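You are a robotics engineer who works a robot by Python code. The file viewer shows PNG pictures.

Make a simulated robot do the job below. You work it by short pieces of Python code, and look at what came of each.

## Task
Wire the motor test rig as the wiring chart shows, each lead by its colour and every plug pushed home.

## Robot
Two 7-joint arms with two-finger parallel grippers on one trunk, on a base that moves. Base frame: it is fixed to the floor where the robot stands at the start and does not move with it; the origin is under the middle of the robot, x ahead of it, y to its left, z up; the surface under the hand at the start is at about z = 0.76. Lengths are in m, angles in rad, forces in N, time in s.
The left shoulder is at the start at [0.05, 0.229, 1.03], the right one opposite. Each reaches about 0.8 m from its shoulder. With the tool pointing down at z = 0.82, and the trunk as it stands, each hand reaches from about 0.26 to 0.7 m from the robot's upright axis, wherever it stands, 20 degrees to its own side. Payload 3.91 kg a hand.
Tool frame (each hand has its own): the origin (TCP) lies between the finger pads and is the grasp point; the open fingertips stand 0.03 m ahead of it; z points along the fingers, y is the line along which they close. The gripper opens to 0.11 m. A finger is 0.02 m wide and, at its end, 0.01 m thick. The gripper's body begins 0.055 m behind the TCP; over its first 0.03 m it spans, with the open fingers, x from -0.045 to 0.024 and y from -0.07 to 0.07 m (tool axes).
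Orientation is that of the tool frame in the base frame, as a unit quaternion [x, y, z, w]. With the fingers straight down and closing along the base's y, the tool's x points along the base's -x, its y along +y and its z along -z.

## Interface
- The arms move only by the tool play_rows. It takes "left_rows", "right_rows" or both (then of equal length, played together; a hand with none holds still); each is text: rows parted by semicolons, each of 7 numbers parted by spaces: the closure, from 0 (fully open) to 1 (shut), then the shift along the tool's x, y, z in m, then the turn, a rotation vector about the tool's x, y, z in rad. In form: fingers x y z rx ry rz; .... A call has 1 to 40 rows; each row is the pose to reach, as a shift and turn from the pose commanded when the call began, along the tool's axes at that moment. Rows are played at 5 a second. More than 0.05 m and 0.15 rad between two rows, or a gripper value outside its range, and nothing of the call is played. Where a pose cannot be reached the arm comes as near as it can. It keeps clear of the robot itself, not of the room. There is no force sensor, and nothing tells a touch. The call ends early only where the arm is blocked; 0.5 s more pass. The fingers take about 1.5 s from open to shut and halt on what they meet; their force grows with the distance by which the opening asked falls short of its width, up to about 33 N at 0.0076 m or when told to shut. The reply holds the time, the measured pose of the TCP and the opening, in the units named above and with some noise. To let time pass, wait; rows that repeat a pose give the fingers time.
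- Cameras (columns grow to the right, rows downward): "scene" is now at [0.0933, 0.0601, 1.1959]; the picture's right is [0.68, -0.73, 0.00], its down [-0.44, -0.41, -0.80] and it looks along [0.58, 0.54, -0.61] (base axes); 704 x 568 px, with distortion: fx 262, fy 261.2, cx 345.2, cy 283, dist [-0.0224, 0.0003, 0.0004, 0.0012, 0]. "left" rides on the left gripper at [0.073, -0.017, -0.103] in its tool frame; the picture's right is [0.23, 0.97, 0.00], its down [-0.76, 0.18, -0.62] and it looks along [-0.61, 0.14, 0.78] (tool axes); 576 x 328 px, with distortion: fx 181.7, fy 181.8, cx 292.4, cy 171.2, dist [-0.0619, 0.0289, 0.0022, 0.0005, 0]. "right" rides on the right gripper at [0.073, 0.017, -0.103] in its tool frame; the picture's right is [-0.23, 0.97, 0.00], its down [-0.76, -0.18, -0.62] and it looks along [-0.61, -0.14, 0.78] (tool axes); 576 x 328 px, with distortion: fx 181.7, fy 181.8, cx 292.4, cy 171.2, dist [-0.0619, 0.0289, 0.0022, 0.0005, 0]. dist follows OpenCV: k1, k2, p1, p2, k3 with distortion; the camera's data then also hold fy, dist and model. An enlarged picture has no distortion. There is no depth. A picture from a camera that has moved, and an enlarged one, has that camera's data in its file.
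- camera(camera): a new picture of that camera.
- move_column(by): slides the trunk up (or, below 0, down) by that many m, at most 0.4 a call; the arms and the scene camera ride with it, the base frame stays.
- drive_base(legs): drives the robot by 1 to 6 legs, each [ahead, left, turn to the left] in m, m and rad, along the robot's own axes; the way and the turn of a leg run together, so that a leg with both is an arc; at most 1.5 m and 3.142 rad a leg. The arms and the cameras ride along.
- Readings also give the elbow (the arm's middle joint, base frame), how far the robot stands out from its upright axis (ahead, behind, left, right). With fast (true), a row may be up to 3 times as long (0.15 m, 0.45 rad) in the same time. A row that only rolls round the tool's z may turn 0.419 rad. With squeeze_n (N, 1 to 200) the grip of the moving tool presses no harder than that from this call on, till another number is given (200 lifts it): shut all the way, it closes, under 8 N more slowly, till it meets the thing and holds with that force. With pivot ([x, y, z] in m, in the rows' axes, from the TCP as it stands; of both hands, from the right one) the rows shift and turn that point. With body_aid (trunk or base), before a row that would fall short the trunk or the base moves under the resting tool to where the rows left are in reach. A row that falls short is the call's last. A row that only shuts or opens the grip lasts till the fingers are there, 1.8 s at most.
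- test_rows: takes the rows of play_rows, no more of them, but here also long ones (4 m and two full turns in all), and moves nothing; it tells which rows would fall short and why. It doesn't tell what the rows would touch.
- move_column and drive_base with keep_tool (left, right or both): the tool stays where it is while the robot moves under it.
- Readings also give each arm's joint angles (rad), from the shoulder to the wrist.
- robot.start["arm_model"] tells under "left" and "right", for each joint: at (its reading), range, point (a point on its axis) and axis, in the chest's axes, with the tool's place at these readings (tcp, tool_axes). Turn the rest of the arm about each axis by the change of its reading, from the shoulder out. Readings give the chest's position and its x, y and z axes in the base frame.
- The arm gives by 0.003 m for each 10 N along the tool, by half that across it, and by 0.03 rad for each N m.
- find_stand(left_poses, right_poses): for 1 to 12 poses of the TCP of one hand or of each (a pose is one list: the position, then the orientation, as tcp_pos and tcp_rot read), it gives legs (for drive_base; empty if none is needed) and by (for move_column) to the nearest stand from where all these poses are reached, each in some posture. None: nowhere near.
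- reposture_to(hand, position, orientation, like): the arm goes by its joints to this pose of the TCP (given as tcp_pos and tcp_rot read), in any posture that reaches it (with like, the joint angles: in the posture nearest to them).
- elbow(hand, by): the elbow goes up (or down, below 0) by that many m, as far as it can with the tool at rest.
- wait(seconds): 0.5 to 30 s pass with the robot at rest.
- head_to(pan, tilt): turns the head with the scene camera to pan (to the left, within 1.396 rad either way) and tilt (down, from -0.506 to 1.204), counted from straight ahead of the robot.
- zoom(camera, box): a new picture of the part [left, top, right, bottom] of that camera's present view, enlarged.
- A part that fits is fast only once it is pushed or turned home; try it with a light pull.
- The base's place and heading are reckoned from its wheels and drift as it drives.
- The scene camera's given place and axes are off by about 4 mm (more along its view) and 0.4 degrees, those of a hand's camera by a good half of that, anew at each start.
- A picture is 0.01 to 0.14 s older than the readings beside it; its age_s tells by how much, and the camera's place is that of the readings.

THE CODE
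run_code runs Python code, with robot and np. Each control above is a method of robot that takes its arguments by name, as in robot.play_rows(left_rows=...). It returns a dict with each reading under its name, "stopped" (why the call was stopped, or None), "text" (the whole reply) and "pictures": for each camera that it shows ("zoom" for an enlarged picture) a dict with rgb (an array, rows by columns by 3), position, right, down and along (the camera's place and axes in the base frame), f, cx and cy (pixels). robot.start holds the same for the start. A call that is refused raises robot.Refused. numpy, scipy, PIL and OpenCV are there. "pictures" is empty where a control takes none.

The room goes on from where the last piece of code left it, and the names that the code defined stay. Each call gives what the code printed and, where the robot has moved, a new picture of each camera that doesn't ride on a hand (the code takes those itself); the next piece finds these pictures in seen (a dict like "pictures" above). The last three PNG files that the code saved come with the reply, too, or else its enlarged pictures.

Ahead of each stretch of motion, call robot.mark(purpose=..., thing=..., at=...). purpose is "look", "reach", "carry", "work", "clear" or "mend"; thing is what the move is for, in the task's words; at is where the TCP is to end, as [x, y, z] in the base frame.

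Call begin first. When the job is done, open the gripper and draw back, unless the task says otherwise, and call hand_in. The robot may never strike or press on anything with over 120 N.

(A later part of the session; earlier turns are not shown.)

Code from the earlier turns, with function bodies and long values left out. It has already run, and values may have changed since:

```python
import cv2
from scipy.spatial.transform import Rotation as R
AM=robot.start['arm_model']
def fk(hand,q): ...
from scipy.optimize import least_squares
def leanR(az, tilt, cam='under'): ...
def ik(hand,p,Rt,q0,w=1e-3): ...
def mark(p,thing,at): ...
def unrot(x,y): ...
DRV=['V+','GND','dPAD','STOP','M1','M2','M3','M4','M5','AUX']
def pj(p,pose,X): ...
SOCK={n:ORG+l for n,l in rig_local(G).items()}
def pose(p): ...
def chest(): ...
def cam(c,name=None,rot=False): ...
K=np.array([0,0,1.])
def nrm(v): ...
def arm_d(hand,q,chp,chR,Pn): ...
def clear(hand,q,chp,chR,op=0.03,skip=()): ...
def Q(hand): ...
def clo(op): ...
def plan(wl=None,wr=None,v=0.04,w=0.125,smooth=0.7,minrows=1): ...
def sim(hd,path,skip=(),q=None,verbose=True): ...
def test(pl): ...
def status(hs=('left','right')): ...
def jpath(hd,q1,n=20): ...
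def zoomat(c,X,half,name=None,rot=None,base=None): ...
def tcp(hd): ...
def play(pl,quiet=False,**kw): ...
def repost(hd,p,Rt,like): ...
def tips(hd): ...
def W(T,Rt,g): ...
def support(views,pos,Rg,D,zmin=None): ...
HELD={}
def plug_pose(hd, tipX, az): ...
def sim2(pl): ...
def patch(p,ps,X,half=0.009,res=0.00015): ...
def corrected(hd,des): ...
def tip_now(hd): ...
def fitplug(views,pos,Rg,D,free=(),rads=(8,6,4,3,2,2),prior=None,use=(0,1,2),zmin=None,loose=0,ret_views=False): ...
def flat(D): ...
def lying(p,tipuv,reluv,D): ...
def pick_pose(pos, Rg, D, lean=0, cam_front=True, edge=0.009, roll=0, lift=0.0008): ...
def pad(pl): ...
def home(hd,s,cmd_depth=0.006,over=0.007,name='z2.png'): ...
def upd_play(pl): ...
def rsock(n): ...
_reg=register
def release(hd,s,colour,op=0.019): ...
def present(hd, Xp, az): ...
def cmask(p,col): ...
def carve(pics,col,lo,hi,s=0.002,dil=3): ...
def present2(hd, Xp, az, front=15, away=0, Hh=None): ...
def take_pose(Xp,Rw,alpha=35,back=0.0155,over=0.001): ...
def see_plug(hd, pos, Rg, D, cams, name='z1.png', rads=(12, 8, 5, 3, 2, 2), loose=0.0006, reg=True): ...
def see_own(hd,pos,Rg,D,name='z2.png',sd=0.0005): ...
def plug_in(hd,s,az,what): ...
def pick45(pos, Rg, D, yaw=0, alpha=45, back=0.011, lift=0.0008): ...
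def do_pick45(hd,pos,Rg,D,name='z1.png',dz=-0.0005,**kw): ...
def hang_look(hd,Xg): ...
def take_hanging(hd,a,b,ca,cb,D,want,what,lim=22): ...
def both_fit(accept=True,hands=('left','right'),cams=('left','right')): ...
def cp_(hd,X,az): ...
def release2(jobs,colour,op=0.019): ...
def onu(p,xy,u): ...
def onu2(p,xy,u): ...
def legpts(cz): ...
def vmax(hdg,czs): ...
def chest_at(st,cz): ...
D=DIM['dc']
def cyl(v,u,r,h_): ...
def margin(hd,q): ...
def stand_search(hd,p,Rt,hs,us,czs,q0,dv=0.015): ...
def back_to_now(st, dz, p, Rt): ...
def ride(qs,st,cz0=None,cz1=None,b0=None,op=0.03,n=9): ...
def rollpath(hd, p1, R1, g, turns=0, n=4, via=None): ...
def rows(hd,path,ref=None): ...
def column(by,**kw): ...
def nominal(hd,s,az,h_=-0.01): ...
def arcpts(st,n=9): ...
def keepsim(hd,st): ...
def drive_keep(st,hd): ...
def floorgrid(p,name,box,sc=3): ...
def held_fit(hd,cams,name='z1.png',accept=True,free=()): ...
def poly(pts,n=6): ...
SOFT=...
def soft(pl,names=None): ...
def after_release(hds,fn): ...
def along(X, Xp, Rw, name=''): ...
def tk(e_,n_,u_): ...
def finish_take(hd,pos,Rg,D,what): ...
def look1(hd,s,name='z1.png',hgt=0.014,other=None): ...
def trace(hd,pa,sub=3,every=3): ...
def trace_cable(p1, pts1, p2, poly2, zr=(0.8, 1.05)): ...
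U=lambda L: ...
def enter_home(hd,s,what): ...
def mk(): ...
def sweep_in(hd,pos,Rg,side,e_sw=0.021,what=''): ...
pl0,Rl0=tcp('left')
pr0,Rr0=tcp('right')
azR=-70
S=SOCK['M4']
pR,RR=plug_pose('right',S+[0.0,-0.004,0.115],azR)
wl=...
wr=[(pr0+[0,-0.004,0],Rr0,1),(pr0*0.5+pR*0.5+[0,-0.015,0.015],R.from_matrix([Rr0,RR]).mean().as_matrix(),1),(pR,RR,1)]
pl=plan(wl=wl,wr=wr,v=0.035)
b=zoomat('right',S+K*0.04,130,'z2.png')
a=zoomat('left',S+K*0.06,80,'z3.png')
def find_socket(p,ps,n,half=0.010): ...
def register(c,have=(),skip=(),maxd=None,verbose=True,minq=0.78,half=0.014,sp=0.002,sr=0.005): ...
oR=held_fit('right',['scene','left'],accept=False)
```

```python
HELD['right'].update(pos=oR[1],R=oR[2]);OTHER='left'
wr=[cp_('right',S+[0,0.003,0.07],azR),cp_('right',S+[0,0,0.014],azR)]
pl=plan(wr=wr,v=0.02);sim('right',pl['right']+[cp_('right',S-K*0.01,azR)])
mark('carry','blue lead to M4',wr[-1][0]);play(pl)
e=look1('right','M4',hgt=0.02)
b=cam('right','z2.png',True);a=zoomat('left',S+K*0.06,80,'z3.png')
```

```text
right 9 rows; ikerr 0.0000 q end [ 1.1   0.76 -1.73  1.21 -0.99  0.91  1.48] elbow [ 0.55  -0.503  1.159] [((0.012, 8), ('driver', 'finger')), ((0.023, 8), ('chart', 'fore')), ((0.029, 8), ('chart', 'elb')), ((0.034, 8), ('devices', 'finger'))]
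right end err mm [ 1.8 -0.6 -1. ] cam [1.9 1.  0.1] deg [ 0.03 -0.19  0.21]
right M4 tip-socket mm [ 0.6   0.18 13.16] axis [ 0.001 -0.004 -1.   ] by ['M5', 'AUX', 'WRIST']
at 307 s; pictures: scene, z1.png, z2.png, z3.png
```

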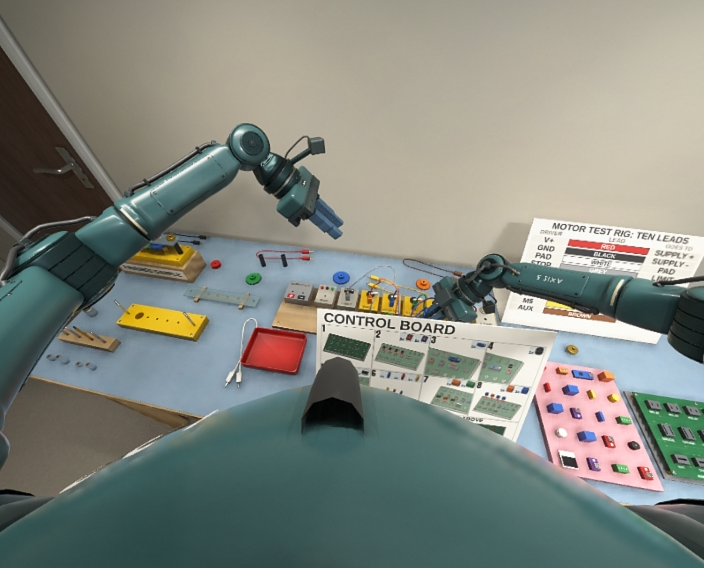

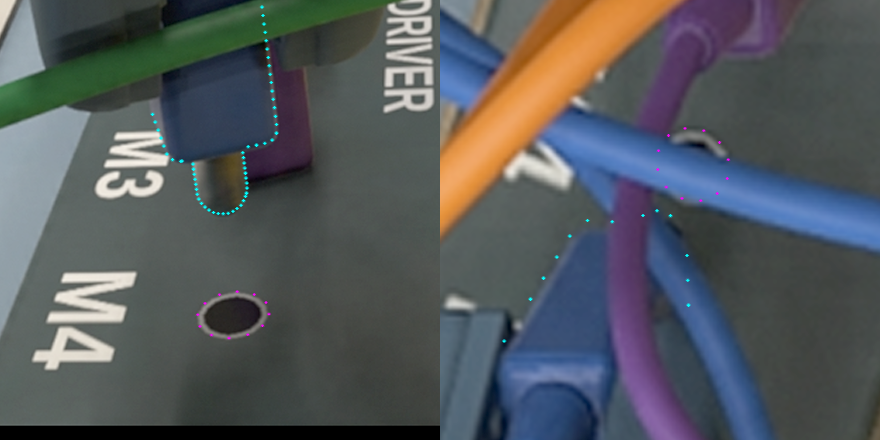

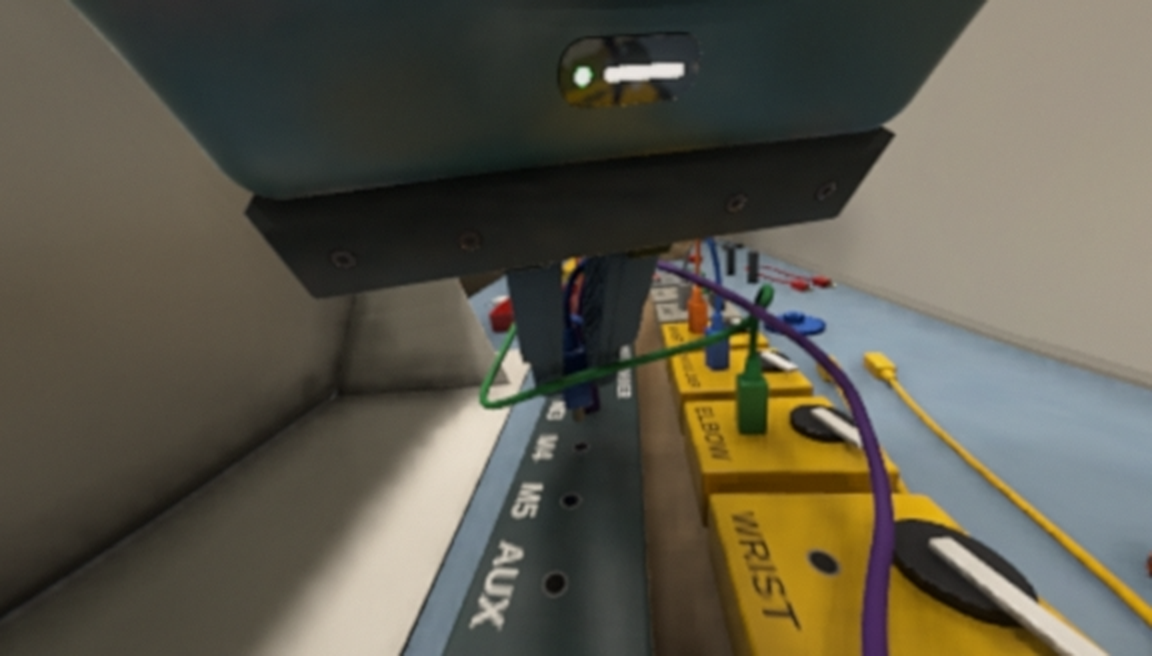

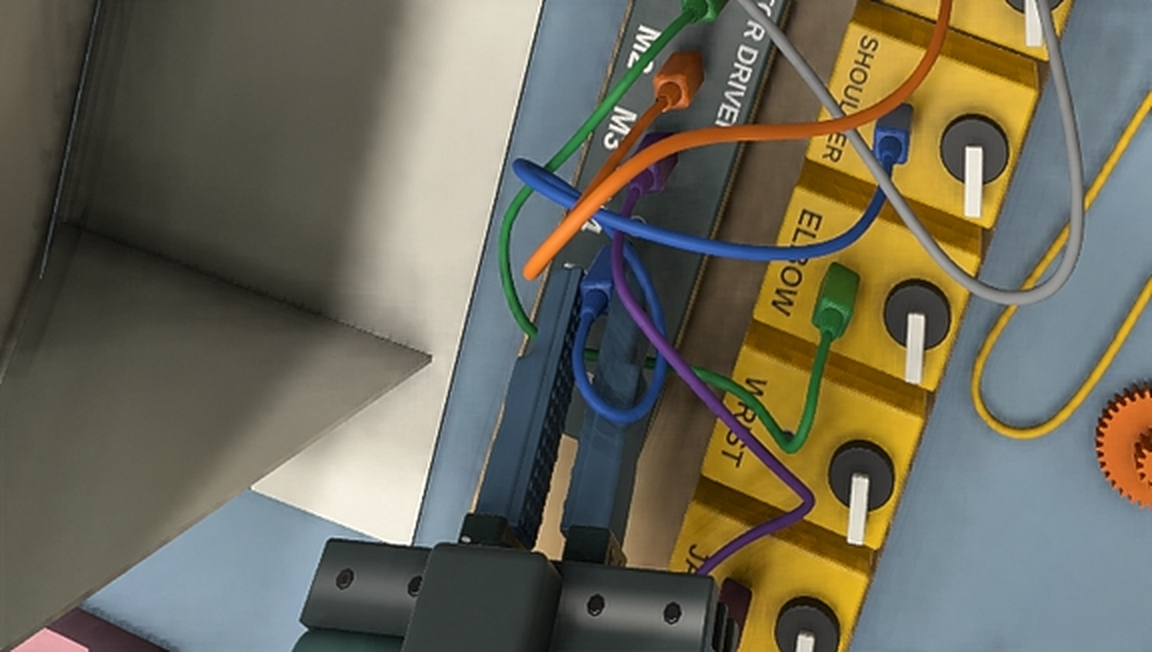

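```python
def line_up(hd,s,az,what,h_=0.004):
    register(hd,verbose=False);mark('carry',what+' to '+s,tcp(hd)[0]-K*0.01)
    tg=corrected(hd,plug_pose(hd,SOCK[s]+K*h_,az));play(plan(**{'w'+hd[0]:[tg+(1,)]},v=0.008,w=0.04),quiet=True)
    e=look1(hd,s);register(hd,verbose=False);t_,ax=tip_now(hd);print('with the socket itself',((t_-SOCK[s])*1000).round(2));return t_-SOCK[s]
e=line_up('right','M4',azR,'blue lead');zoomat('right',S+K*0.02,100,'z2.png');
```

```text
right M4 tip-socket mm [-0.77 -0.4   4.65] axis [-0.007 -0.005 -1.   ] by ['M5', 'AUX', 'WRIST']
with the socket itself [-0.74 -0.36  4.65]
at 308 s; pictures: scene, z1.png, z2.png
```

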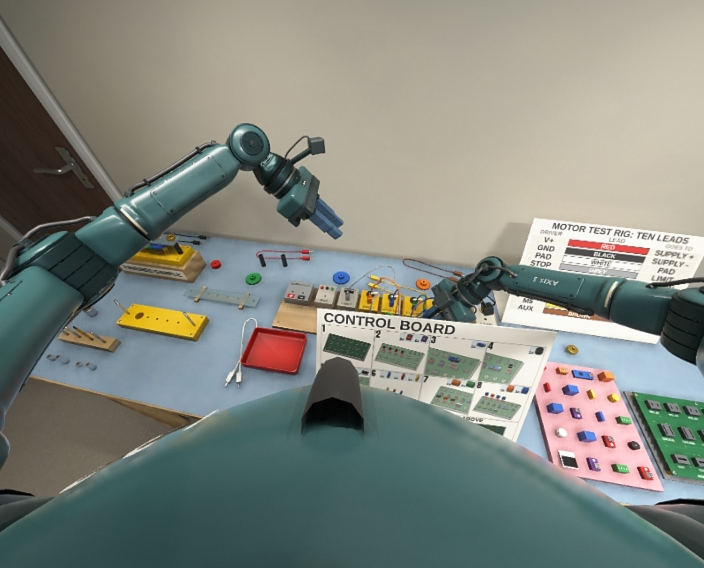

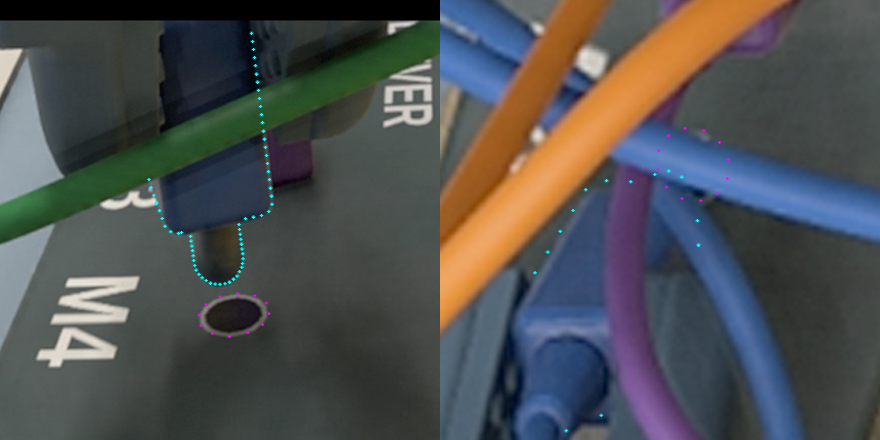

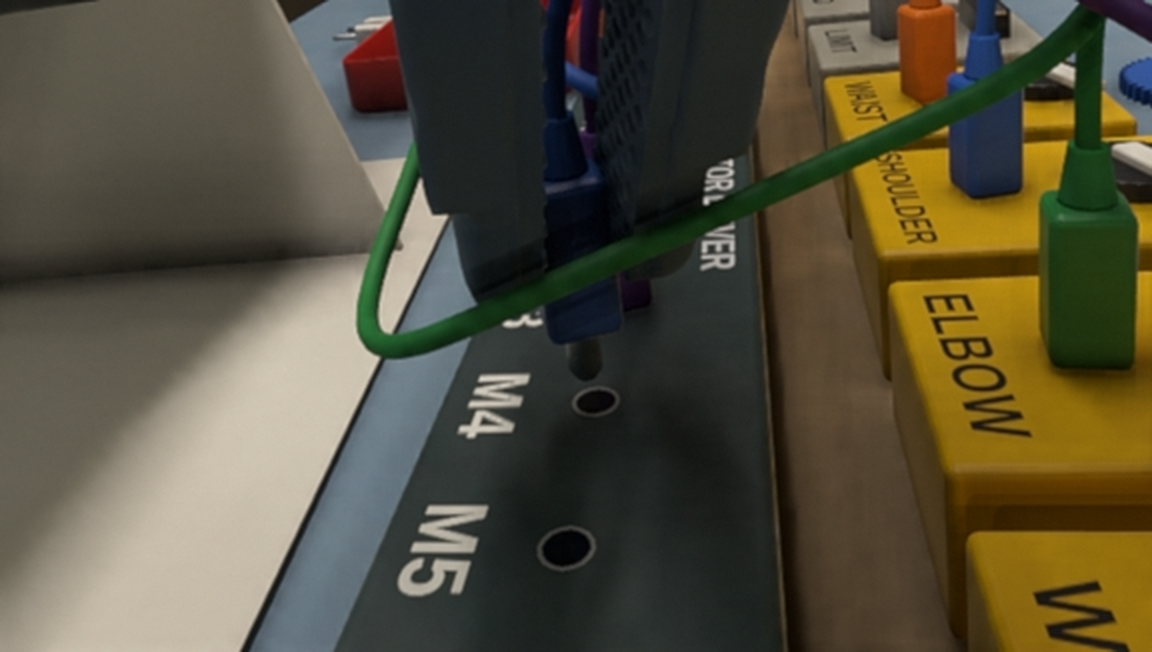

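```python
OTHER=None
print(enter_home('right','M4','blue lead'));status(['right'])
a=zoomat('left',S+K*0.06,80,'z1.png')
```

```text
right M4 tip-socket mm [-0.03  0.07 -3.18] axis [-0.009 -0.003 -1.   ] by ['M5', 'AUX', 'WRIST']
right give mm [ 1.5 -1.2  7.6]
right M4 tip-socket mm [ 0.02  0.27 -9.79] axis [-0.004  0.01  -1.   ] by ['M5', 'AUX', 'WRIST']
right give mm [ 1.3 -0.7 -0.8]
right M4 tip-socket mm [ 0.02  0.2  -9.79] axis [ 0.001  0.    -1.   ] by ['M5', 'AUX', 'WRIST']
pressed depth 9.79, after the pull 9.79, pin 9.9
-0.00010704395720649053
right tips [ 0.7105 -0.2322  0.8194] open 0.0108 q [ 1.09  0.75 -1.71  1.2  -0.99  0.92  1.47] elbow [ 0.55  -0.504  1.157] [(0.011, 'driver', 'finger'), (0.022, 'chart', 'fore')]
t 311.5 chest [ 0.2178 -0.1292  1.2707]
at 312 s; pictures: scene, z2.png, z3.png, z1.png
```

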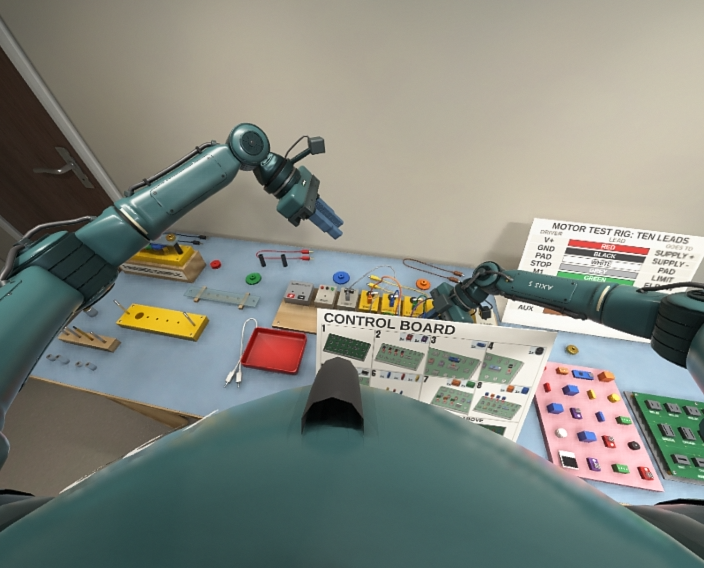

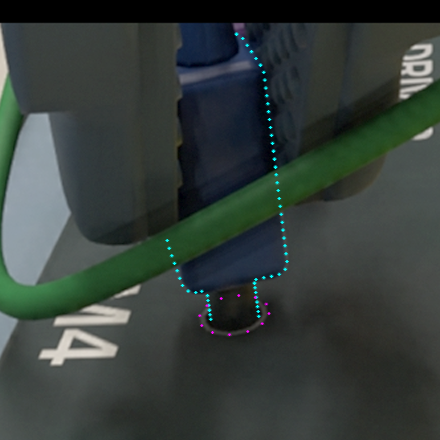

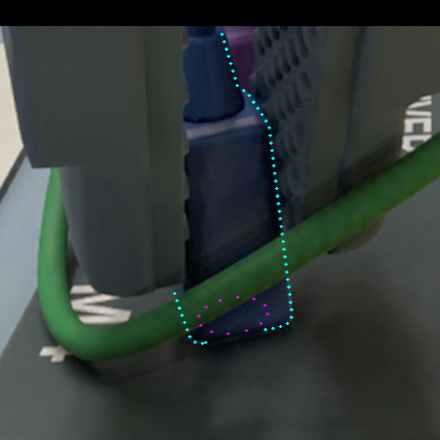

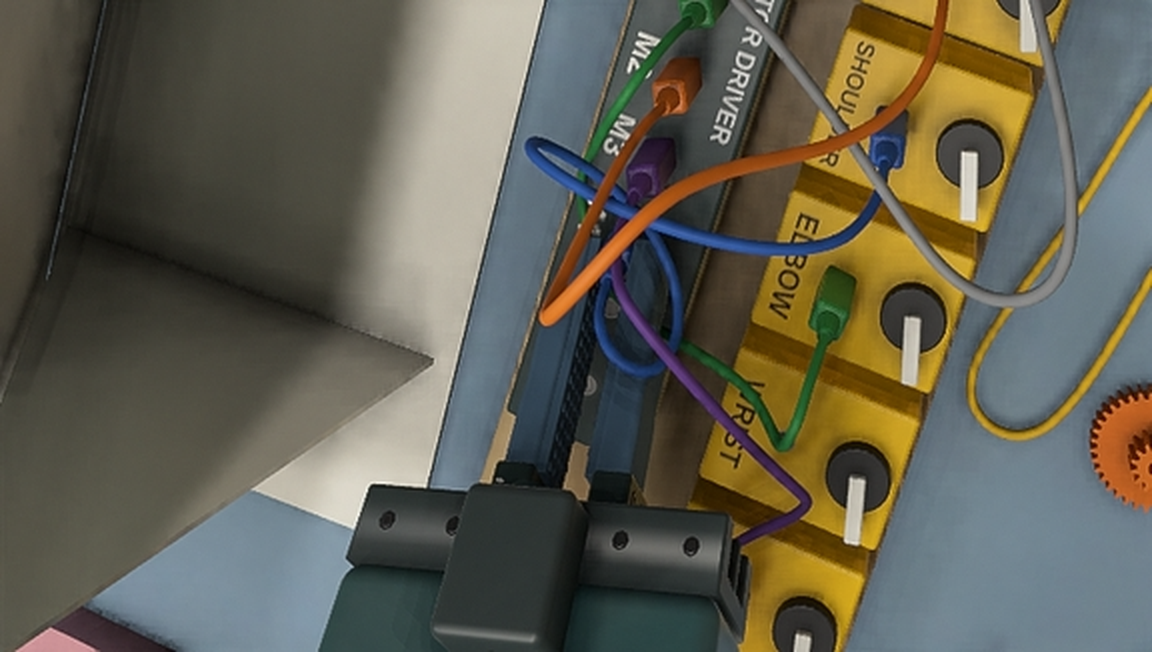

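```python
def let_go(hd,s,colour,out=((0.010,0.012),(0.05,0.048),(0.06,0.12)),v=0.025):
    T0=tips(hd)-K*0.0016;R0=tcp(hd)[1];e_=nrm(-R0[:,2]*[1,1,0])
    w_=[W(T0+e_*a_+K*b_,R0,clo(0.019 if i<2 else 0.026)) for i,(a_,b_) in enumerate(out)]
    mark('clear',colour+' lead plug in '+s,w_[-1][0]);release(hd,s,colour);HELD.pop(hd)
    pl=plan(**{'w'+hd[0]:w_},v=v);sim(hd,pl[hd]);play(pl)
let_go('right','M4','blue')
c=zoomat('scene',[0.80,-0.22,0.86],90,'z1.png');b=cam('right','z2.png',True);a=zoomat('left',[0.80,-0.2,0.82],110,'z3.png')
```

```text
right 8 rows; ikerr 0.0000 q end [ 1.3   0.97 -1.67  1.37 -0.98  1.14  1.56] elbow [ 0.531 -0.554  1.218] [((0.017, 0), ('driver', 'finger')), ((0.027, 0), ('chart', 'fore')), ((0.032, 0), ('devices', 'finger')), ((0.033, 0), ('chart', 'elb'))]
right end err mm [ 1.3 -0.2 -2.5] cam [-0.   0.7 -2.1] deg [ 0.28 -0.    0.13]
at 315 s; pictures: scene, z1.png, z2.png, z3.png
```

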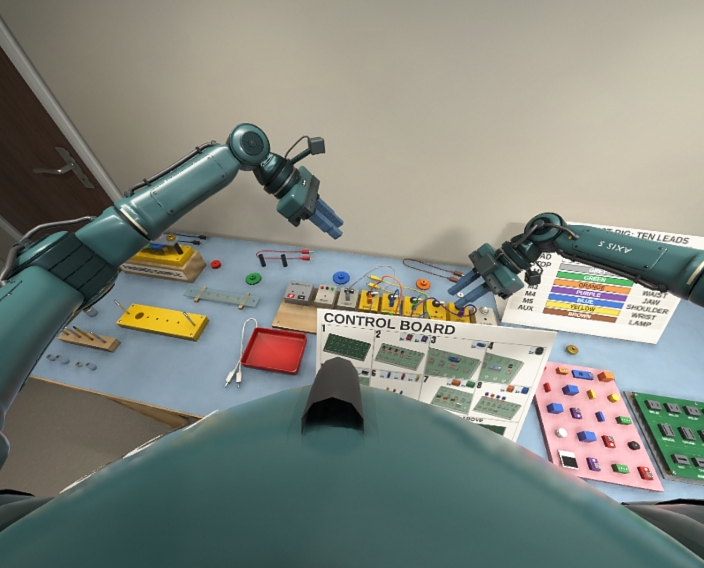

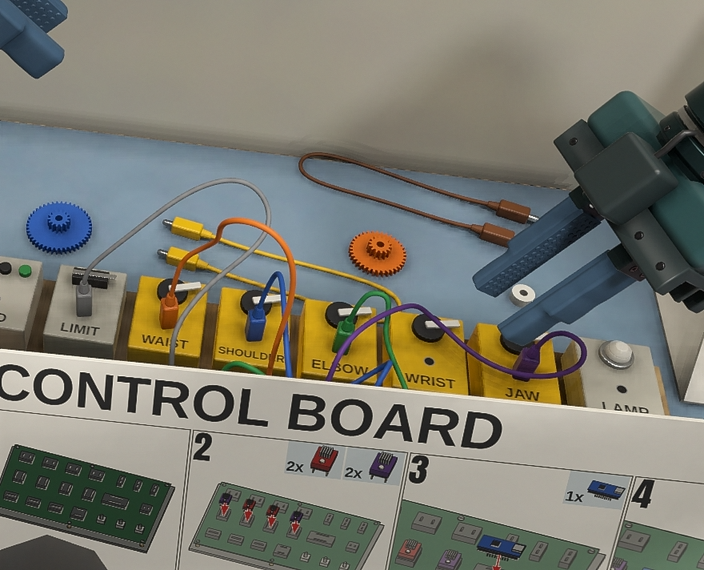

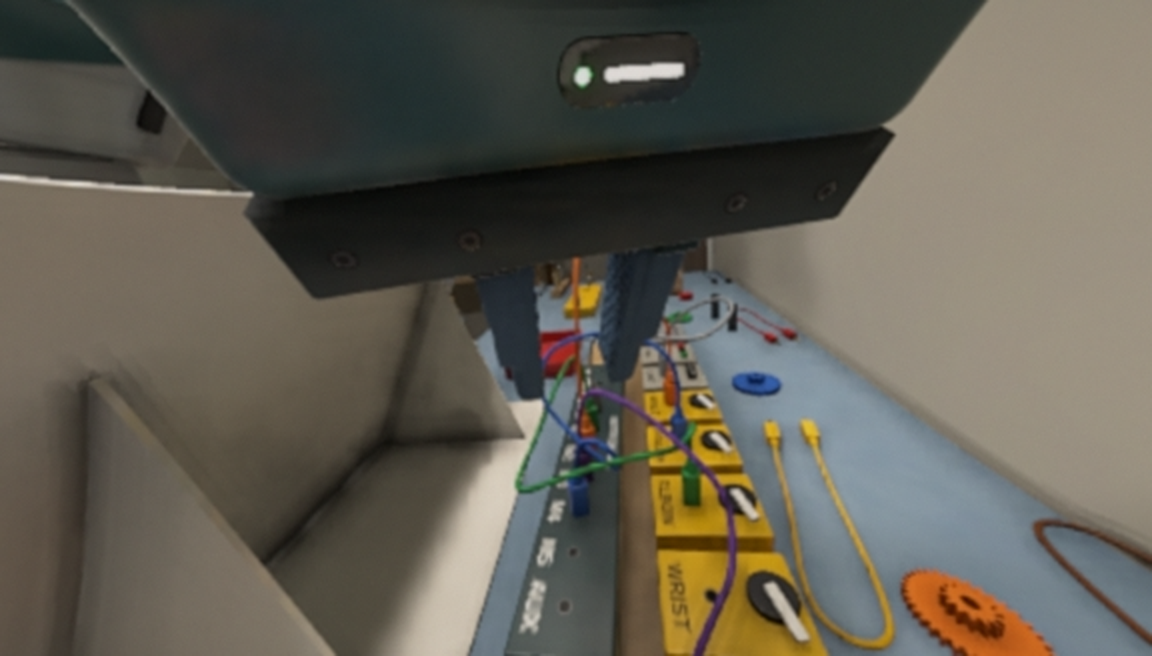

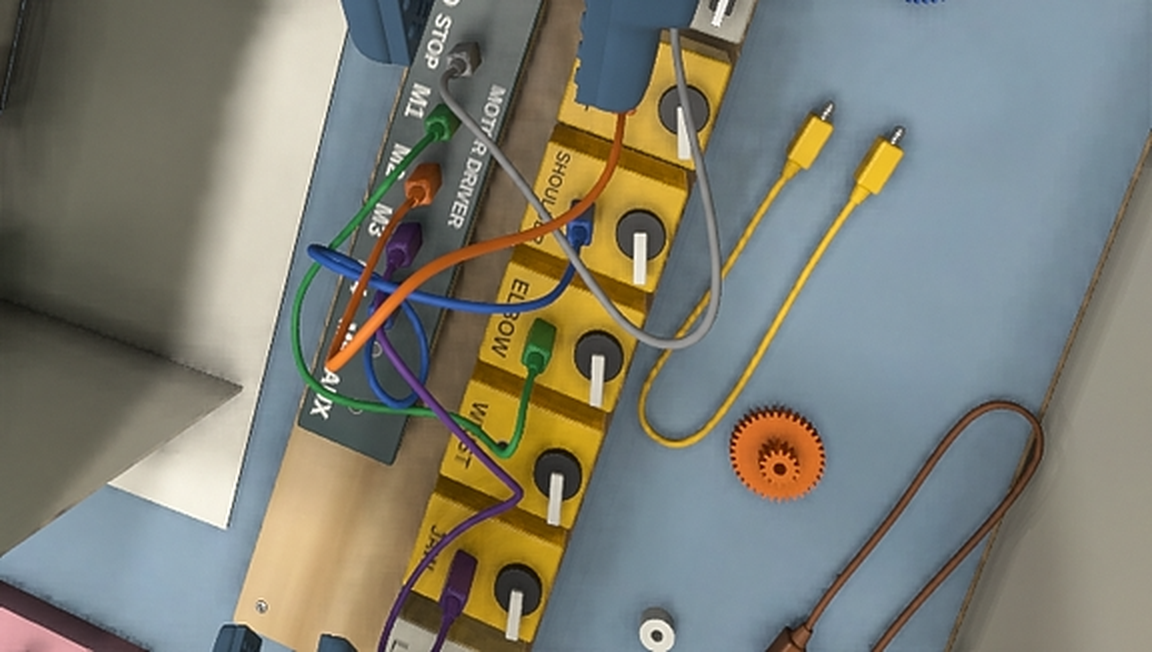

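```python
ps,obs=register('left',have=[a]);ps,obs=register('scene',have=[c])
YE=[]
for t_,r_ in(((829,103),(788,177)),((899,127),(855,202))):
    p_,R_,L_=lying(a,unrot(*t_),unrot(*r_),D);o=fitplug([(a,pose(a),[])],p_,R_,D,rads=(4,3,2,2),prior=flat(D));YE.append((o[0],o[1]));print('yellow',o[0].round(4),o[1][:,2].round(3),round(L_,4),round(support(o[3],*o[:3]),2))
g_=trace_cable(a,U([(676,40),(695,140),(718,250),(710,320),(672,346),(620,315),(570,245),(510,165),(455,105)]),c,[(88,280),(130,232),(170,200),(215,181),(245,181),(268,200),(268,235),(235,270),(200,305),(178,340),(172,365)]);print(g_.round(3))
o_=trace_cable(a,U([(622,140),(590,200),(510,240),(420,275),(370,325),(333,368),(355,300),(385,240)]),c,[(170,295),(185,258),(215,240),(225,222),(250,220),(280,240),(295,280),(288,330),(275,372)]);print(o_.round(3))
```

```text
left reg shift mm [-0.8 -0.3 -0.5] deg [-0.03  0.12 -0.07] V+(0.92,0.1px) GND(0.92,0.0px) dPAD(0.93,0.1px)
scene reg shift mm [ 0.3 -0.3 -0.4] deg [ 0.02 -0.    0.01] S+(0.94,0.0px) S-(0.94,0.0px) PAD(0.98,0.0px) WRIST(0.98,0.1px) LAMP(0.98,0.1px)
yellow [ 0.8852 -0.0862  0.7659] [0.167 0.986 0.   ] 0.0429 0.72
yellow [ 0.9202 -0.0862  0.7659] [0.179 0.984 0.   ] 0.0436 0.72
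[[ 0.797 -0.052  0.866  0.28 ]
 [ 0.812 -0.08   0.895  2.244]
 [ 0.83  -0.111  0.908  1.364]
 [ 0.847 -0.16   0.857  0.178]
 [ 0.829 -0.156  0.897  0.3  ]
 [ 0.801 -0.127  0.945  1.081]
 [ 0.782 -0.14   0.882  0.532]
 [ 0.75  -0.12   0.879  0.173]
 [ 0.721 -0.107  0.872  0.329]]
[[ 0.79  -0.1    0.859  0.055]
 [ 0.783 -0.115  0.896  1.15 ]
 [ 0.76  -0.122  0.934  0.55 ]
 [ 0.739 -0.125  0.972  0.406]
 [ 0.731 -0.137  0.985  0.263]
 [ 0.723 -0.157  0.98   0.888]
 [ 0.725 -0.129  0.989  0.575]
 [ 0.71  -0.171  0.872  0.471]]
at 315 s; pictures: 1695_zoom.png, 1697_zoom.png
```

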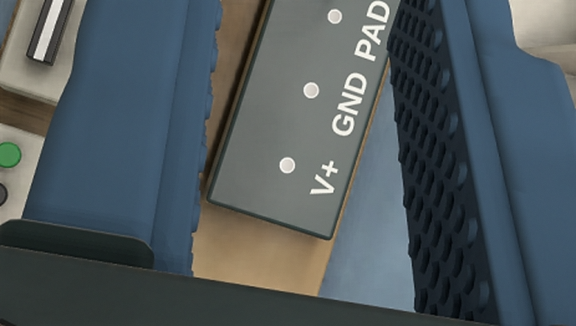

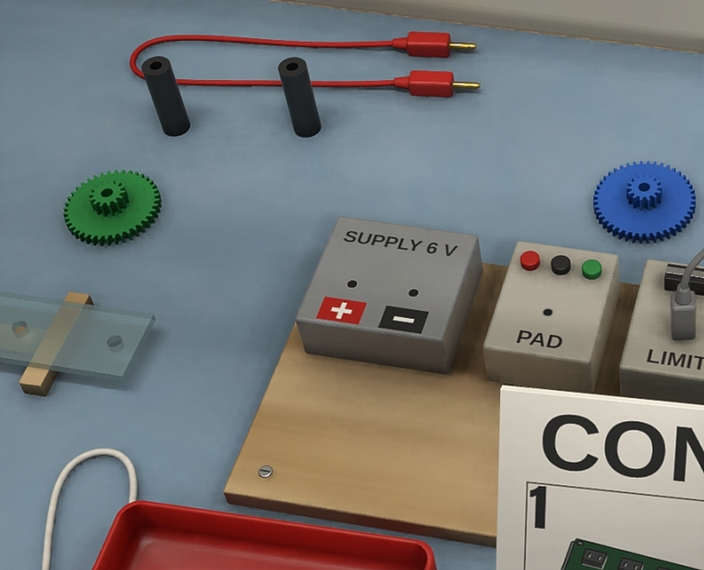

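```python
SOFT['grey']=poly([(0.711,-0.106,0.84),(0.721,-0.107,0.88),(0.75,-0.12,0.885),(0.782,-0.14,0.885),(0.805,-0.152,0.894),(0.829,-0.156,0.897),(0.839,-0.14,0.905),(0.83,-0.111,0.908),(0.812,-0.08,0.895),(0.797,-0.052,0.866),(0.787,-0.032,0.84)])
SOFT['arch']=poly([(0.711,-0.17,0.84),(0.71,-0.172,0.9),(0.715,-0.17,0.96),(0.723,-0.157,0.982),(0.731,-0.137,0.987),(0.739,-0.125,0.972),(0.76,-0.122,0.934),(0.783,-0.115,0.896),(0.79,-0.1,0.859)])
def ikq3(hd,p,Rt,q0,q3):
    rg=np.array(AM[hd]['range']);q0=np.clip(q0,rg[:,0]+0.031,rg[:,1]-0.031)
    def f(q):
        a_,b_,_,_=fk(hd,q);return np.r_[a_-p,0.2*R.from_matrix(b_@Rt.T).as_rotvec(),0.01*(q[2]-q3),1e-4*(q-q0)]
    s=least_squares(f,q0,bounds=(rg[:,0]+0.03,rg[:,1]-0.03),max_nfev=60);return s.x,np.linalg.norm(s.fun[:6])
def scan(hd,p,Rt,hs,dus,czs,q0,q3,spare=0.066,q4min=0.65):
    sg=1 if hd=='left' else -1
    for dg in hs:
        hg=np.radians(dg);v_=vmax(hg,[1.27])-spare;o_=R.from_euler('z',hg).apply([0.053,sg*0.229,0])
        for du in dus:
            for cz in czs:
                st=(v_,p[1]+du-o_[1],hg);chp,chR=chest_at(st,cz);q,e=ikq3(hd,chR.T@(p-chp),chR.T@Rt,np.array(q0),q3)
                if e<5e-4 and q[3]>q4min:
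                    cl=[c_ for c_ in clear(hd,q,chp,chR,0.026) if c_[2] in('fore','elb','upper','wrist') or c_[1] in('wall','wchart','sample')][:2]
                    so=min((round(float(v),3),n) for n,Pn in SOFT.items() for v in arm_d(hd,q,chp,chR,Pn).values())
                    print(dg,np.round(st[:2],3),cz,q.round(2),cl,so,'legs',round(vmax(hg,np.linspace(cz,1.27,6))-v_,3))
pos,Rg=YE[1]
for kw in(dict(),dict(lean=-10,roll=-4)):
    T,Rt=pick_pose(pos,Rg,D,cam_front=False,**kw);print(kw,Rt[:,2].round(2));soft({'left':[W(T,Rt,clo(0.026))]})
    scan('left',T-0.03*Rt[:,2],Rt,(-35,-50,-65),(0.0,0.08),(1.08,1.13),[1.5,0.9,-2.1,0.8,1.9,-1.2,1.9],-2.1)
```

```text
{} [ 0.  0. -1.]
left arch (0.057, 0, 'body') end (0.057, 0, 'body')
left grey (0.019, 0, 'body') end (0.019, 0, 'body')
-35 [ 0.166 -0.242] 1.08 [ 1.57  0.91 -2.1   0.69  2.   -1.24  1.71] [(-0.014, 'chart', 'upper'), (0.01, 'chart', 'elb')] (0.063, 'grey') legs 0.017
-50 [ 0.139 -0.192] 1.08 [ 1.59  1.21 -2.1   0.77  1.96 -1.23  1.76] [(-0.011, 'chart', 'upper'), (0.016, 'chart', 'elb')] (0.064, 'grey') legs 0.033
-50 [ 0.139 -0.112] 1.08 [ 1.57  1.04 -2.1   0.71  1.99 -1.24  1.86] [(-0.002, 'chart', 'upper'), (0.031, 'chart', 'elb')] (0.066, 'grey') legs 0.033
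-65 [ 0.125 -0.134] 1.08 [ 1.64  1.51 -2.1   0.84  1.89 -1.24  1.8 ] [(-0.011, 'chart', 'upper'), (0.021, 'chart', 'elb')] (0.065, 'grey') legs 0.044
-65 [ 0.125 -0.134] 1.13 [ 1.39  1.41 -2.1   0.73  2.12 -1.1   1.71] [(0.028, 'chart', 'upper'), (0.033, 'wall', 'body')] (0.068, 'grey') legs 0.047
-65 [ 0.125 -0.054] 1.08 [ 1.6   1.33 -2.1   0.78  1.94 -1.23  1.91] [(0.004, 'chart', 'upper'), (0.033, 'wall', 'body')] (0.068, 'grey') legs 0.044
-65 [ 0.125 -0.054] 1.13 [ 1.4   1.25 -2.1   0.66  2.12 -1.12  1.83] [(0.026, 'chart', 'upper'), (0.033, 'wall', 'body')] (0.069, 'grey') legs 0.047
{'lean': -10, 'roll': -4} [ 0.04 -0.18 -0.98]
left arch (0.058, 0, 'body') end (0.058, 0, 'body')
left grey (0.027, 0, 'body') end (0.027, 0, 'body')
-35 [ 0.166 -0.237] 1.08 [ 1.58  1.   -2.1   0.76  2.15 -1.14  1.62] [(-0.009, 'chart', 'upper'), (0.014, 'chart', 'elb')] (0.077, 'grey') legs 0.017
-35 [ 0.166 -0.157] 1.08 [ 1.58  0.86 -2.1   0.75  2.14 -1.12  1.76] [(0.016, 'chart', 'upper'), (0.036, 'wall', 'body')] (0.08, 'grey') legs 0.017
-50 [ 0.139 -0.187] 1.08 [ 1.61  1.3  -2.1   0.83  2.1  -1.13  1.66] [(-0.005, 'chart', 'upper'), (0.022, 'chart', 'elb')] (0.078, 'grey') legs 0.033
-50 [ 0.139 -0.187] 1.13 [ 1.43  1.22 -2.1   0.72  2.27 -1.04  1.56] [(0.023, 'chart', 'upper'), (0.036, 'wall', 'body')] (0.08, 'grey') legs 0.037
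-50 [ 0.139 -0.107] 1.08 [ 1.6   1.15 -2.1   0.82  2.1  -1.11  1.8 ] [(0.022, 'chart', 'upper'), (0.036, 'wall', 'body')] (0.081, 'grey') legs 0.033
-50 [ 0.139 -0.107] 1.13 [ 1.45  1.08 -2.1   0.71  2.23 -1.02  1.71] [(0.035, 'chart', 'upper'), (0.036, 'wall', 'body')] (0.081, 'grey') legs 0.037
-65 [ 0.125 -0.129] 1.08 [ 1.67  1.6  -2.1   0.89  2.02 -1.14  1.7 ] [(-0.003, 'chart', 'upper'), (0.028, 'chart', 'elb')] (0.079, 'grey') legs 0.044
-65 [ 0.125 -0.129] 1.13 [ 1.38  1.5  -2.1   0.79  2.31 -0.99  1.58] [(0.031, 'chart', 'upper'), (0.036, 'wall', 'body')] (0.08, 'grey') legs 0.047
-65 [ 0.125 -0.049] 1.08 [ 1.64  1.45 -2.1   0.89  2.04 -1.11  1.84] [(0.027, 'chart', 'upper'), (0.036, 'wall', 'body')] (0.081, 'grey') legs 0.044
-65 [ 0.125 -0.049] 1.13 [ 1.43  1.36 -2.1   0.78  2.24 -0.99  1.74] [(0.036, 'wall', 'body'), (0.043, 'chart', 'upper')] (0.082, 'grey') legs 0.047
at 315 s; pictures: none, as the robot has not moved
```

```python
pos,Rg=YE[0]
for kw in(dict(lean=-10,roll=-4),dict(lean=-15,roll=-4)):
    T,Rt=pick_pose(pos,Rg,D,cam_front=False,**kw);print(kw,Rt[:,2].round(2));soft({'left':[W(T,Rt,clo(0.026))]})
    scan('left',T-0.03*Rt[:,2],Rt,(-25,-35,-50),(0.04,0.12),(1.13,1.17,1.2),[1.5,0.9,-2.1,0.8,1.9,-1.2,1.9],-2.1)
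```

```text
{'lean': -10, 'roll': -4} [ 0.04 -0.18 -0.98]
left arch (0.028, 0, 'body') end (0.028, 0, 'body')
left grey (-0.002, 0, 'body') end (-0.002, 0, 'body')
-25 [ 0.187 -0.225] 1.13 [ 1.52  0.81 -2.1   0.91  2.09 -0.99  1.77] [(0.042, 'chart', 'upper'), (0.054, 'chart', 'elb')] (0.062, 'grey') legs 0.009
-25 [ 0.187 -0.225] 1.17 [ 1.41  0.75 -2.1   0.8   2.15 -0.94  1.7 ] [(0.053, 'chart', 'upper'), (0.057, 'chart', 'elb')] (0.062, 'grey') legs 0.012
-25 [ 0.187 -0.225] 1.2 [ 1.33  0.69 -2.1   0.68  2.22 -0.92  1.63] [(0.057, 'chart', 'upper'), (0.058, 'chart', 'elb')] (0.062, 'grey') legs 0.016
-25 [ 0.187 -0.145] 1.13 [ 1.51  0.64 -2.1   0.85  2.09 -0.99  1.89] [(0.063, 'chart', 'upper'), (0.066, 'knobs', 'wrist')] (0.062, 'grey') legs 0.009
-25 [ 0.187 -0.145] 1.17 [ 1.41  0.58 -2.1   0.73  2.14 -0.95  1.82] [(0.066, 'knobs', 'wrist'), (0.067, 'chart', 'upper')] (0.062, 'grey') legs 0.012
-35 [ 0.166 -0.197] 1.13 [ 1.52  1.02 -2.1   0.98  2.06 -0.97  1.81] [(0.048, 'chart', 'upper'), (0.064, 'chart', 'elb')] (0.062, 'grey') legs 0.018
-35 [ 0.166 -0.197] 1.17 [ 1.41  0.96 -2.1   0.88  2.14 -0.91  1.74] [(0.061, 'chart', 'upper'), (0.066, 'knobs', 'wrist')] (0.062, 'grey') legs 0.021
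-35 [ 0.166 -0.197] 1.2 [ 1.33  0.89 -2.1   0.78  2.22 -0.88  1.67] [(0.066, 'knobs', 'wrist'), (0.069, 'chart', 'upper')] (0.062, 'grey') legs 0.028
-35 [ 0.166 -0.117] 1.13 [ 1.52  0.85 -2.1   0.93  2.06 -0.97  1.94] [(0.066, 'knobs', 'wrist'), (0.071, 'chart', 'upper')] (0.062, 'grey') legs 0.018
-35 [ 0.166 -0.117] 1.17 [ 1.42  0.79 -2.1   0.82  2.13 -0.91  1.87] [(0.066, 'knobs', 'wrist'), (0.071, 'wall', 'body')] (0.062, 'grey') legs 0.021
-35 [ 0.166 -0.117] 1.2 [ 1.33  0.73 -2.1   0.71  2.2  -0.88  1.8 ] [(0.066, 'knobs', 'wrist'), (0.071, 'wall', 'body')] (0.062, 'grey') legs 0.028
-50 [ 0.139 -0.147] 1.13 [ 1.52  1.3  -2.1   1.03  2.05 -0.96  1.84] [(0.052, 'chart', 'upper'), (0.066, 'knobs', 'wrist')] (0.062, 'grey') legs 0.037
-50 [ 0.139 -0.147] 1.17 [ 1.39  1.23 -2.1   0.94  2.17 -0.87  1.76] [(0.066, 'knobs', 'wrist'), (0.069, 'chart', 'upper')] (0.062, 'grey') legs 0.039
-50 [ 0.139 -0.147] 1.2 [ 1.29  1.16 -2.1   0.84  2.29 -0.83  1.68] [(0.066, 'knobs', 'wrist'), (0.071, 'wall', 'body')] (0.062, 'grey') legs 0.047
-50 [ 0.139 -0.067] 1.13 [ 1.52  1.13 -2.1   0.98  2.05 -0.95  1.97] [(0.066, 'knobs', 'wrist'), (0.071, 'wall', 'body')] (0.062, 'grey') legs 0.037
-50 [ 0.139 -0.067] 1.17 [ 1.4   1.06 -2.1   0.88  2.15 -0.88  1.89] [(0.066, 'knobs', 'wrist'), (0.071, 'wall', 'body')] (0.062, 'grey') legs 0.039
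-50 [ 0.139 -0.067] 1.2 [ 1.31  1.   -2.1   0.78  2.24 -0.84  1.82] [(0.066, 'knobs', 'wrist'), (0.071, 'wall', 'body')] (0.062, 'grey') legs 0.047
{'lean': -15, 'roll': -4} [ 0.02 -0.27 -0.96]
left arch (0.035, 0, 'body') end (0.035, 0, 'body')
left grey (0.002, 0, 'body') end (0.002, 0, 'body')
-25 [ 0.187 -0.223] 1.13 [ 1.5   0.82 -2.1   0.87  2.22 -0.99  1.66] [(0.043, 'chart', 'upper'), (0.055, 'chart', 'elb')] (0.072, 'grey') legs 0.009
-25 [ 0.187 -0.223] 1.17 [ 1.4   0.76 -2.1   0.76  2.29 -0.95  1.58] [(0.051, 'chart', 'upper'), (0.057, 'chart', 'elb')] (0.072, 'grey') legs 0.012
-25 [ 0.187 -0.143] 1.13 [ 1.5   0.66 -2.1   0.84  2.2  -0.97  1.8 ] [(0.065, 'knobs', 'wrist'), (0.068, 'chart', 'upper')] (0.072, 'grey') legs 0.009
-25 [ 0.187 -0.143] 1.17 [ 1.4   0.6  -2.1   0.71  2.27 -0.93  1.72] [(0.065, 'knobs', 'wrist'), (0.07, 'chart', 'upper')] (0.072, 'grey') legs 0.012
-35 [ 0.166 -0.195] 1.13 [ 1.51  1.03 -2.1   0.95  2.19 -0.96  1.7 ] [(0.05, 'chart', 'upper'), (0.065, 'knobs', 'wrist')] (0.072, 'grey') legs 0.018
-35 [ 0.166 -0.195] 1.17 [ 1.4   0.96 -2.1   0.84  2.29 -0.91  1.61] [(0.061, 'chart', 'upper'), (0.065, 'knobs', 'wrist')] (0.072, 'grey') legs 0.021
-35 [ 0.166 -0.195] 1.2 [ 1.31  0.9  -2.1   0.73  2.38 -0.89  1.54] [(0.065, 'knobs', 'wrist'), (0.067, 'chart', 'upper')] (0.072, 'grey') legs 0.028
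-35 [ 0.166 -0.115] 1.13 [ 1.51  0.87 -2.1   0.91  2.18 -0.94  1.84] [(0.065, 'knobs', 'wrist'), (0.07, 'wall', 'body')] (0.072, 'grey') legs 0.018
-35 [ 0.166 -0.115] 1.17 [ 1.4   0.81 -2.1   0.8   2.26 -0.9   1.76] [(0.065, 'knobs', 'wrist'), (0.07, 'wall', 'body')] (0.072, 'grey') legs 0.021
-35 [ 0.166 -0.115] 1.2 [ 1.32  0.74 -2.1   0.68  2.34 -0.88  1.68] [(0.065, 'knobs', 'wrist'), (0.07, 'wall', 'body')] (0.072, 'grey') legs 0.028
-50 [ 0.139 -0.144] 1.13 [ 1.5   1.31 -2.1   1.    2.19 -0.94  1.72] [(0.054, 'chart', 'upper'), (0.065, 'knobs', 'wrist')] (0.072, 'grey') legs 0.037
-50 [ 0.139 -0.144] 1.17 [ 1.37  1.23 -2.1   0.9   2.33 -0.87  1.62] [(0.065, 'knobs', 'wrist'), (0.069, 'chart', 'upper')] (0.072, 'grey') legs 0.039
-50 [ 0.139 -0.144] 1.2 [ 1.26  1.16 -2.1   0.8   2.46 -0.83  1.53] [(0.065, 'knobs', 'wrist'), (0.07, 'wall', 'body')] (0.072, 'grey') legs 0.047
-50 [ 0.139 -0.064] 1.13 [ 1.51  1.15 -2.1   0.97  2.17 -0.92  1.86] [(0.065, 'knobs', 'wrist'), (0.07, 'wall', 'body')] (0.072, 'grey') legs 0.037
-50 [ 0.139 -0.064] 1.17 [ 1.39  1.08 -2.1   0.86  2.28 -0.86  1.77] [(0.065, 'knobs', 'wrist'), (0.07, 'wall', 'body')] (0.072, 'grey') legs 0.039
-50 [ 0.139 -0.064] 1.2 [ 1.29  1.01 -2.1   0.75  2.39 -0.83  1.69] [(0.065, 'knobs', 'wrist'), (0.07, 'wall', 'body')] (0.072, 'grey') legs 0.047
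at 315 s; pictures: none, as the robot has not moved
```

```python
kwY=dict(cam_front=False,lean=-10,roll=-3)
pos,Rg=YE[0];T,Rt=pick_pose(pos,Rg,D,**kwY)
stY=(0.165,-0.175,np.radians(-35))
Rl=leanR(115,22,'top')
wl=[W([0.78,-0.03,1.06],R.from_matrix([tcp('left')[1],Rl]).mean().as_matrix(),clo(0.026)),W([0.80,-0.04,1.04],Rl,clo(0.026))]
wr=[W([0.735,-0.29,1.05],leanR(-72,35),clo(0.03)),W([0.70,-0.2,1.17],leanR(-75,35),clo(0.034))]
pl=plan(wl=wl,wr=wr,v=0.042);qs=sim2(pl);test(pl);soft(pl,['arch'])
ride({'right':qs['right'][-1]},stY,cz1=1.18)
```

```text
left 9 rows; ikerr 0.0000 q end [ 1.39  0.21 -1.32  1.08  1.49 -1.33  2.65] elbow [0.517 0.202 1.22 ] [((0.137, 1), ('chart', 'body')), ((0.146, 0), ('chart', 'finger')), ((0.17, 8), ('wall', 'cam')), ((0.171, 8), ('wall', 'body'))]
right 9 rows; ikerr 0.0000 q end [ 1.74  0.95 -1.55  1.7  -0.97  1.33  2.22] elbow [ 0.54  -0.548  1.304] [((0.066, 0), ('chart', 'body')), ((0.098, 1), ('chart', 'finger')), ((0.11, 0), ('chart', 'wrist')), ((0.117, 0), ('chart', 'fore'))]
hands apart (0.128, 8, 'left', 'body') grip distance [0.31 0.29 0.28 0.27 0.25 0.24 0.23 0.23 0.23] max 0.308
test: every row is in reach
left arch (0.108, 8, 'finger') end (0.108, 8, 'finger')
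right arch (0.109, 0, 'finger') end (0.188, 8, 'finger')
right ride [((0.139, 4), ('chart', 'finger')), ((0.193, 2), ('chart', 'cam')), ((0.201, 2), ('chart', 'body'))]
legs spare 0.026
at 315 s; pictures: scene
```

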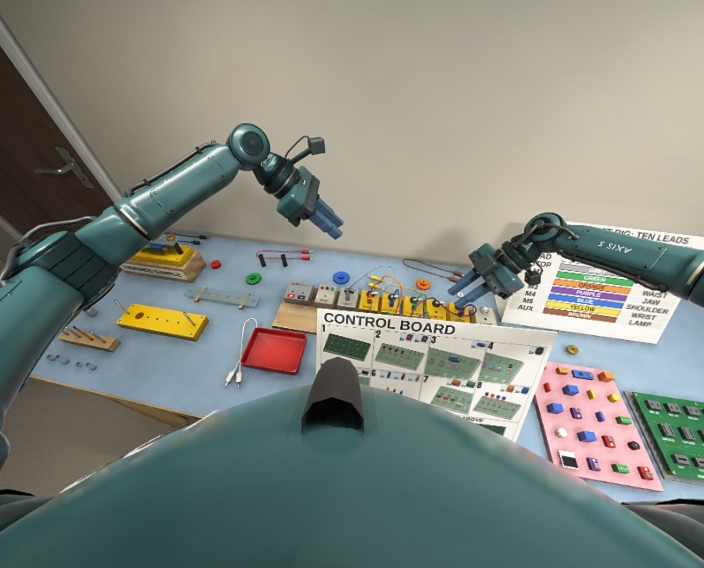

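```python
chp,chR=chest();pP=W([0.765,-0.01,1.05],Rt,0)[0]
qL,e=ikq3('left',chR.T@(pP-chp),chR.T@Rt,Q('left'),-2.1);print(qL.round(2),e)
jpath('left',qL)
q=qL
for s_ in arcpts(stY,5)[0]:
    c1_,c2_=chest_at(s_,1.27);q,e=ik('left',c2_.T@(pP-c1_),c2_.T@Rt,q);print(s_.round(3),q.round(2),round(e,4),clear('left',q,c1_,c2_)[0])
```

```text
[ 1.84  0.15 -2.1   1.11  2.19 -1.16  1.99] 5.6844968824841856e-08
joint path (0.085, 'chart', 'finger')
[ 0.219 -0.13   0.176] [ 1.85  0.17 -2.1   1.15  2.19 -1.15  2.  ] 0.0 (0.149, 'chart', 'body')
[ 0.209 -0.145 -0.021] [ 1.94  0.48 -2.2   1.38  2.14 -1.09  2.08] 0.0 (0.149, 'chart', 'body')
[ 0.197 -0.158 -0.218] [ 2.06  0.8  -2.32  1.55  2.06 -1.07  2.13] 0.0 (0.149, 'chart', 'body')
[ 0.182 -0.168 -0.414] [ 2.22  1.14 -2.42  1.68  1.92 -1.16  2.16] 0.0 (0.149, 'chart', 'body')
[ 0.165 -0.175 -0.611] [ 2.31  1.58 -2.32  1.74  1.68 -1.42  2.17] 0.0 (0.149, 'chart', 'body')
at 315 s; pictures: none, as the robot has not moved
```

```python
pP=W([0.79,-0.015,1.05],Rt,0)[0];qL,e=ikq3('left',chR.T@(pP-chp),chR.T@Rt,Q('left'),-2.1);print(qL.round(2),e);jpath('left',qL)
mark('clear','right hand, away from the rig',wr[-1][0]);play(plan(wr=wr,v=0.045))
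mark('reach','yellow lead',pP);repost('left',pP,Rt,qL);print(Q('left').round(2))
drive_keep(stY,'left');status()
```

```text
[ 1.8   0.07 -2.1   0.92  2.23 -1.21  1.9 ] 9.316004629667287e-08
joint path (0.09, 'chart', 'finger')
right end err mm [ 1.7 -0.2 -1. ] cam [ 1.2 -0.7 -1.8] deg [ 0.01 -0.14  0.39]
[ 1.8   0.07 -2.09  0.93  2.21 -1.22  1.92]
reframe: only 2 sockets
stopped None
left tips [ 0.7886 -0.0123  1.0507] open 0.0259 q [ 2.3   1.46 -2.4   1.62  1.77 -1.33  2.11] elbow [0.549 0.214 1.293] [(0.164, 'chart', 'body'), (0.167, 'wall', 'body')]
right tips [ 0.4548 -0.5647  1.169 ] open 0.0338 q [ 1.76  0.95 -1.59  1.7  -0.96  1.32  2.2 ] elbow [ 0.094 -0.697  1.308] [(0.244, 'chart', 'finger'), (0.317, 'chart', 'body')]
t 326.6 chest [ 0.163  -0.1726  1.2715]
at 327 s; pictures: scene, 1711_zoom.png, 1712_zoom.png, 1713_zoom.png
```

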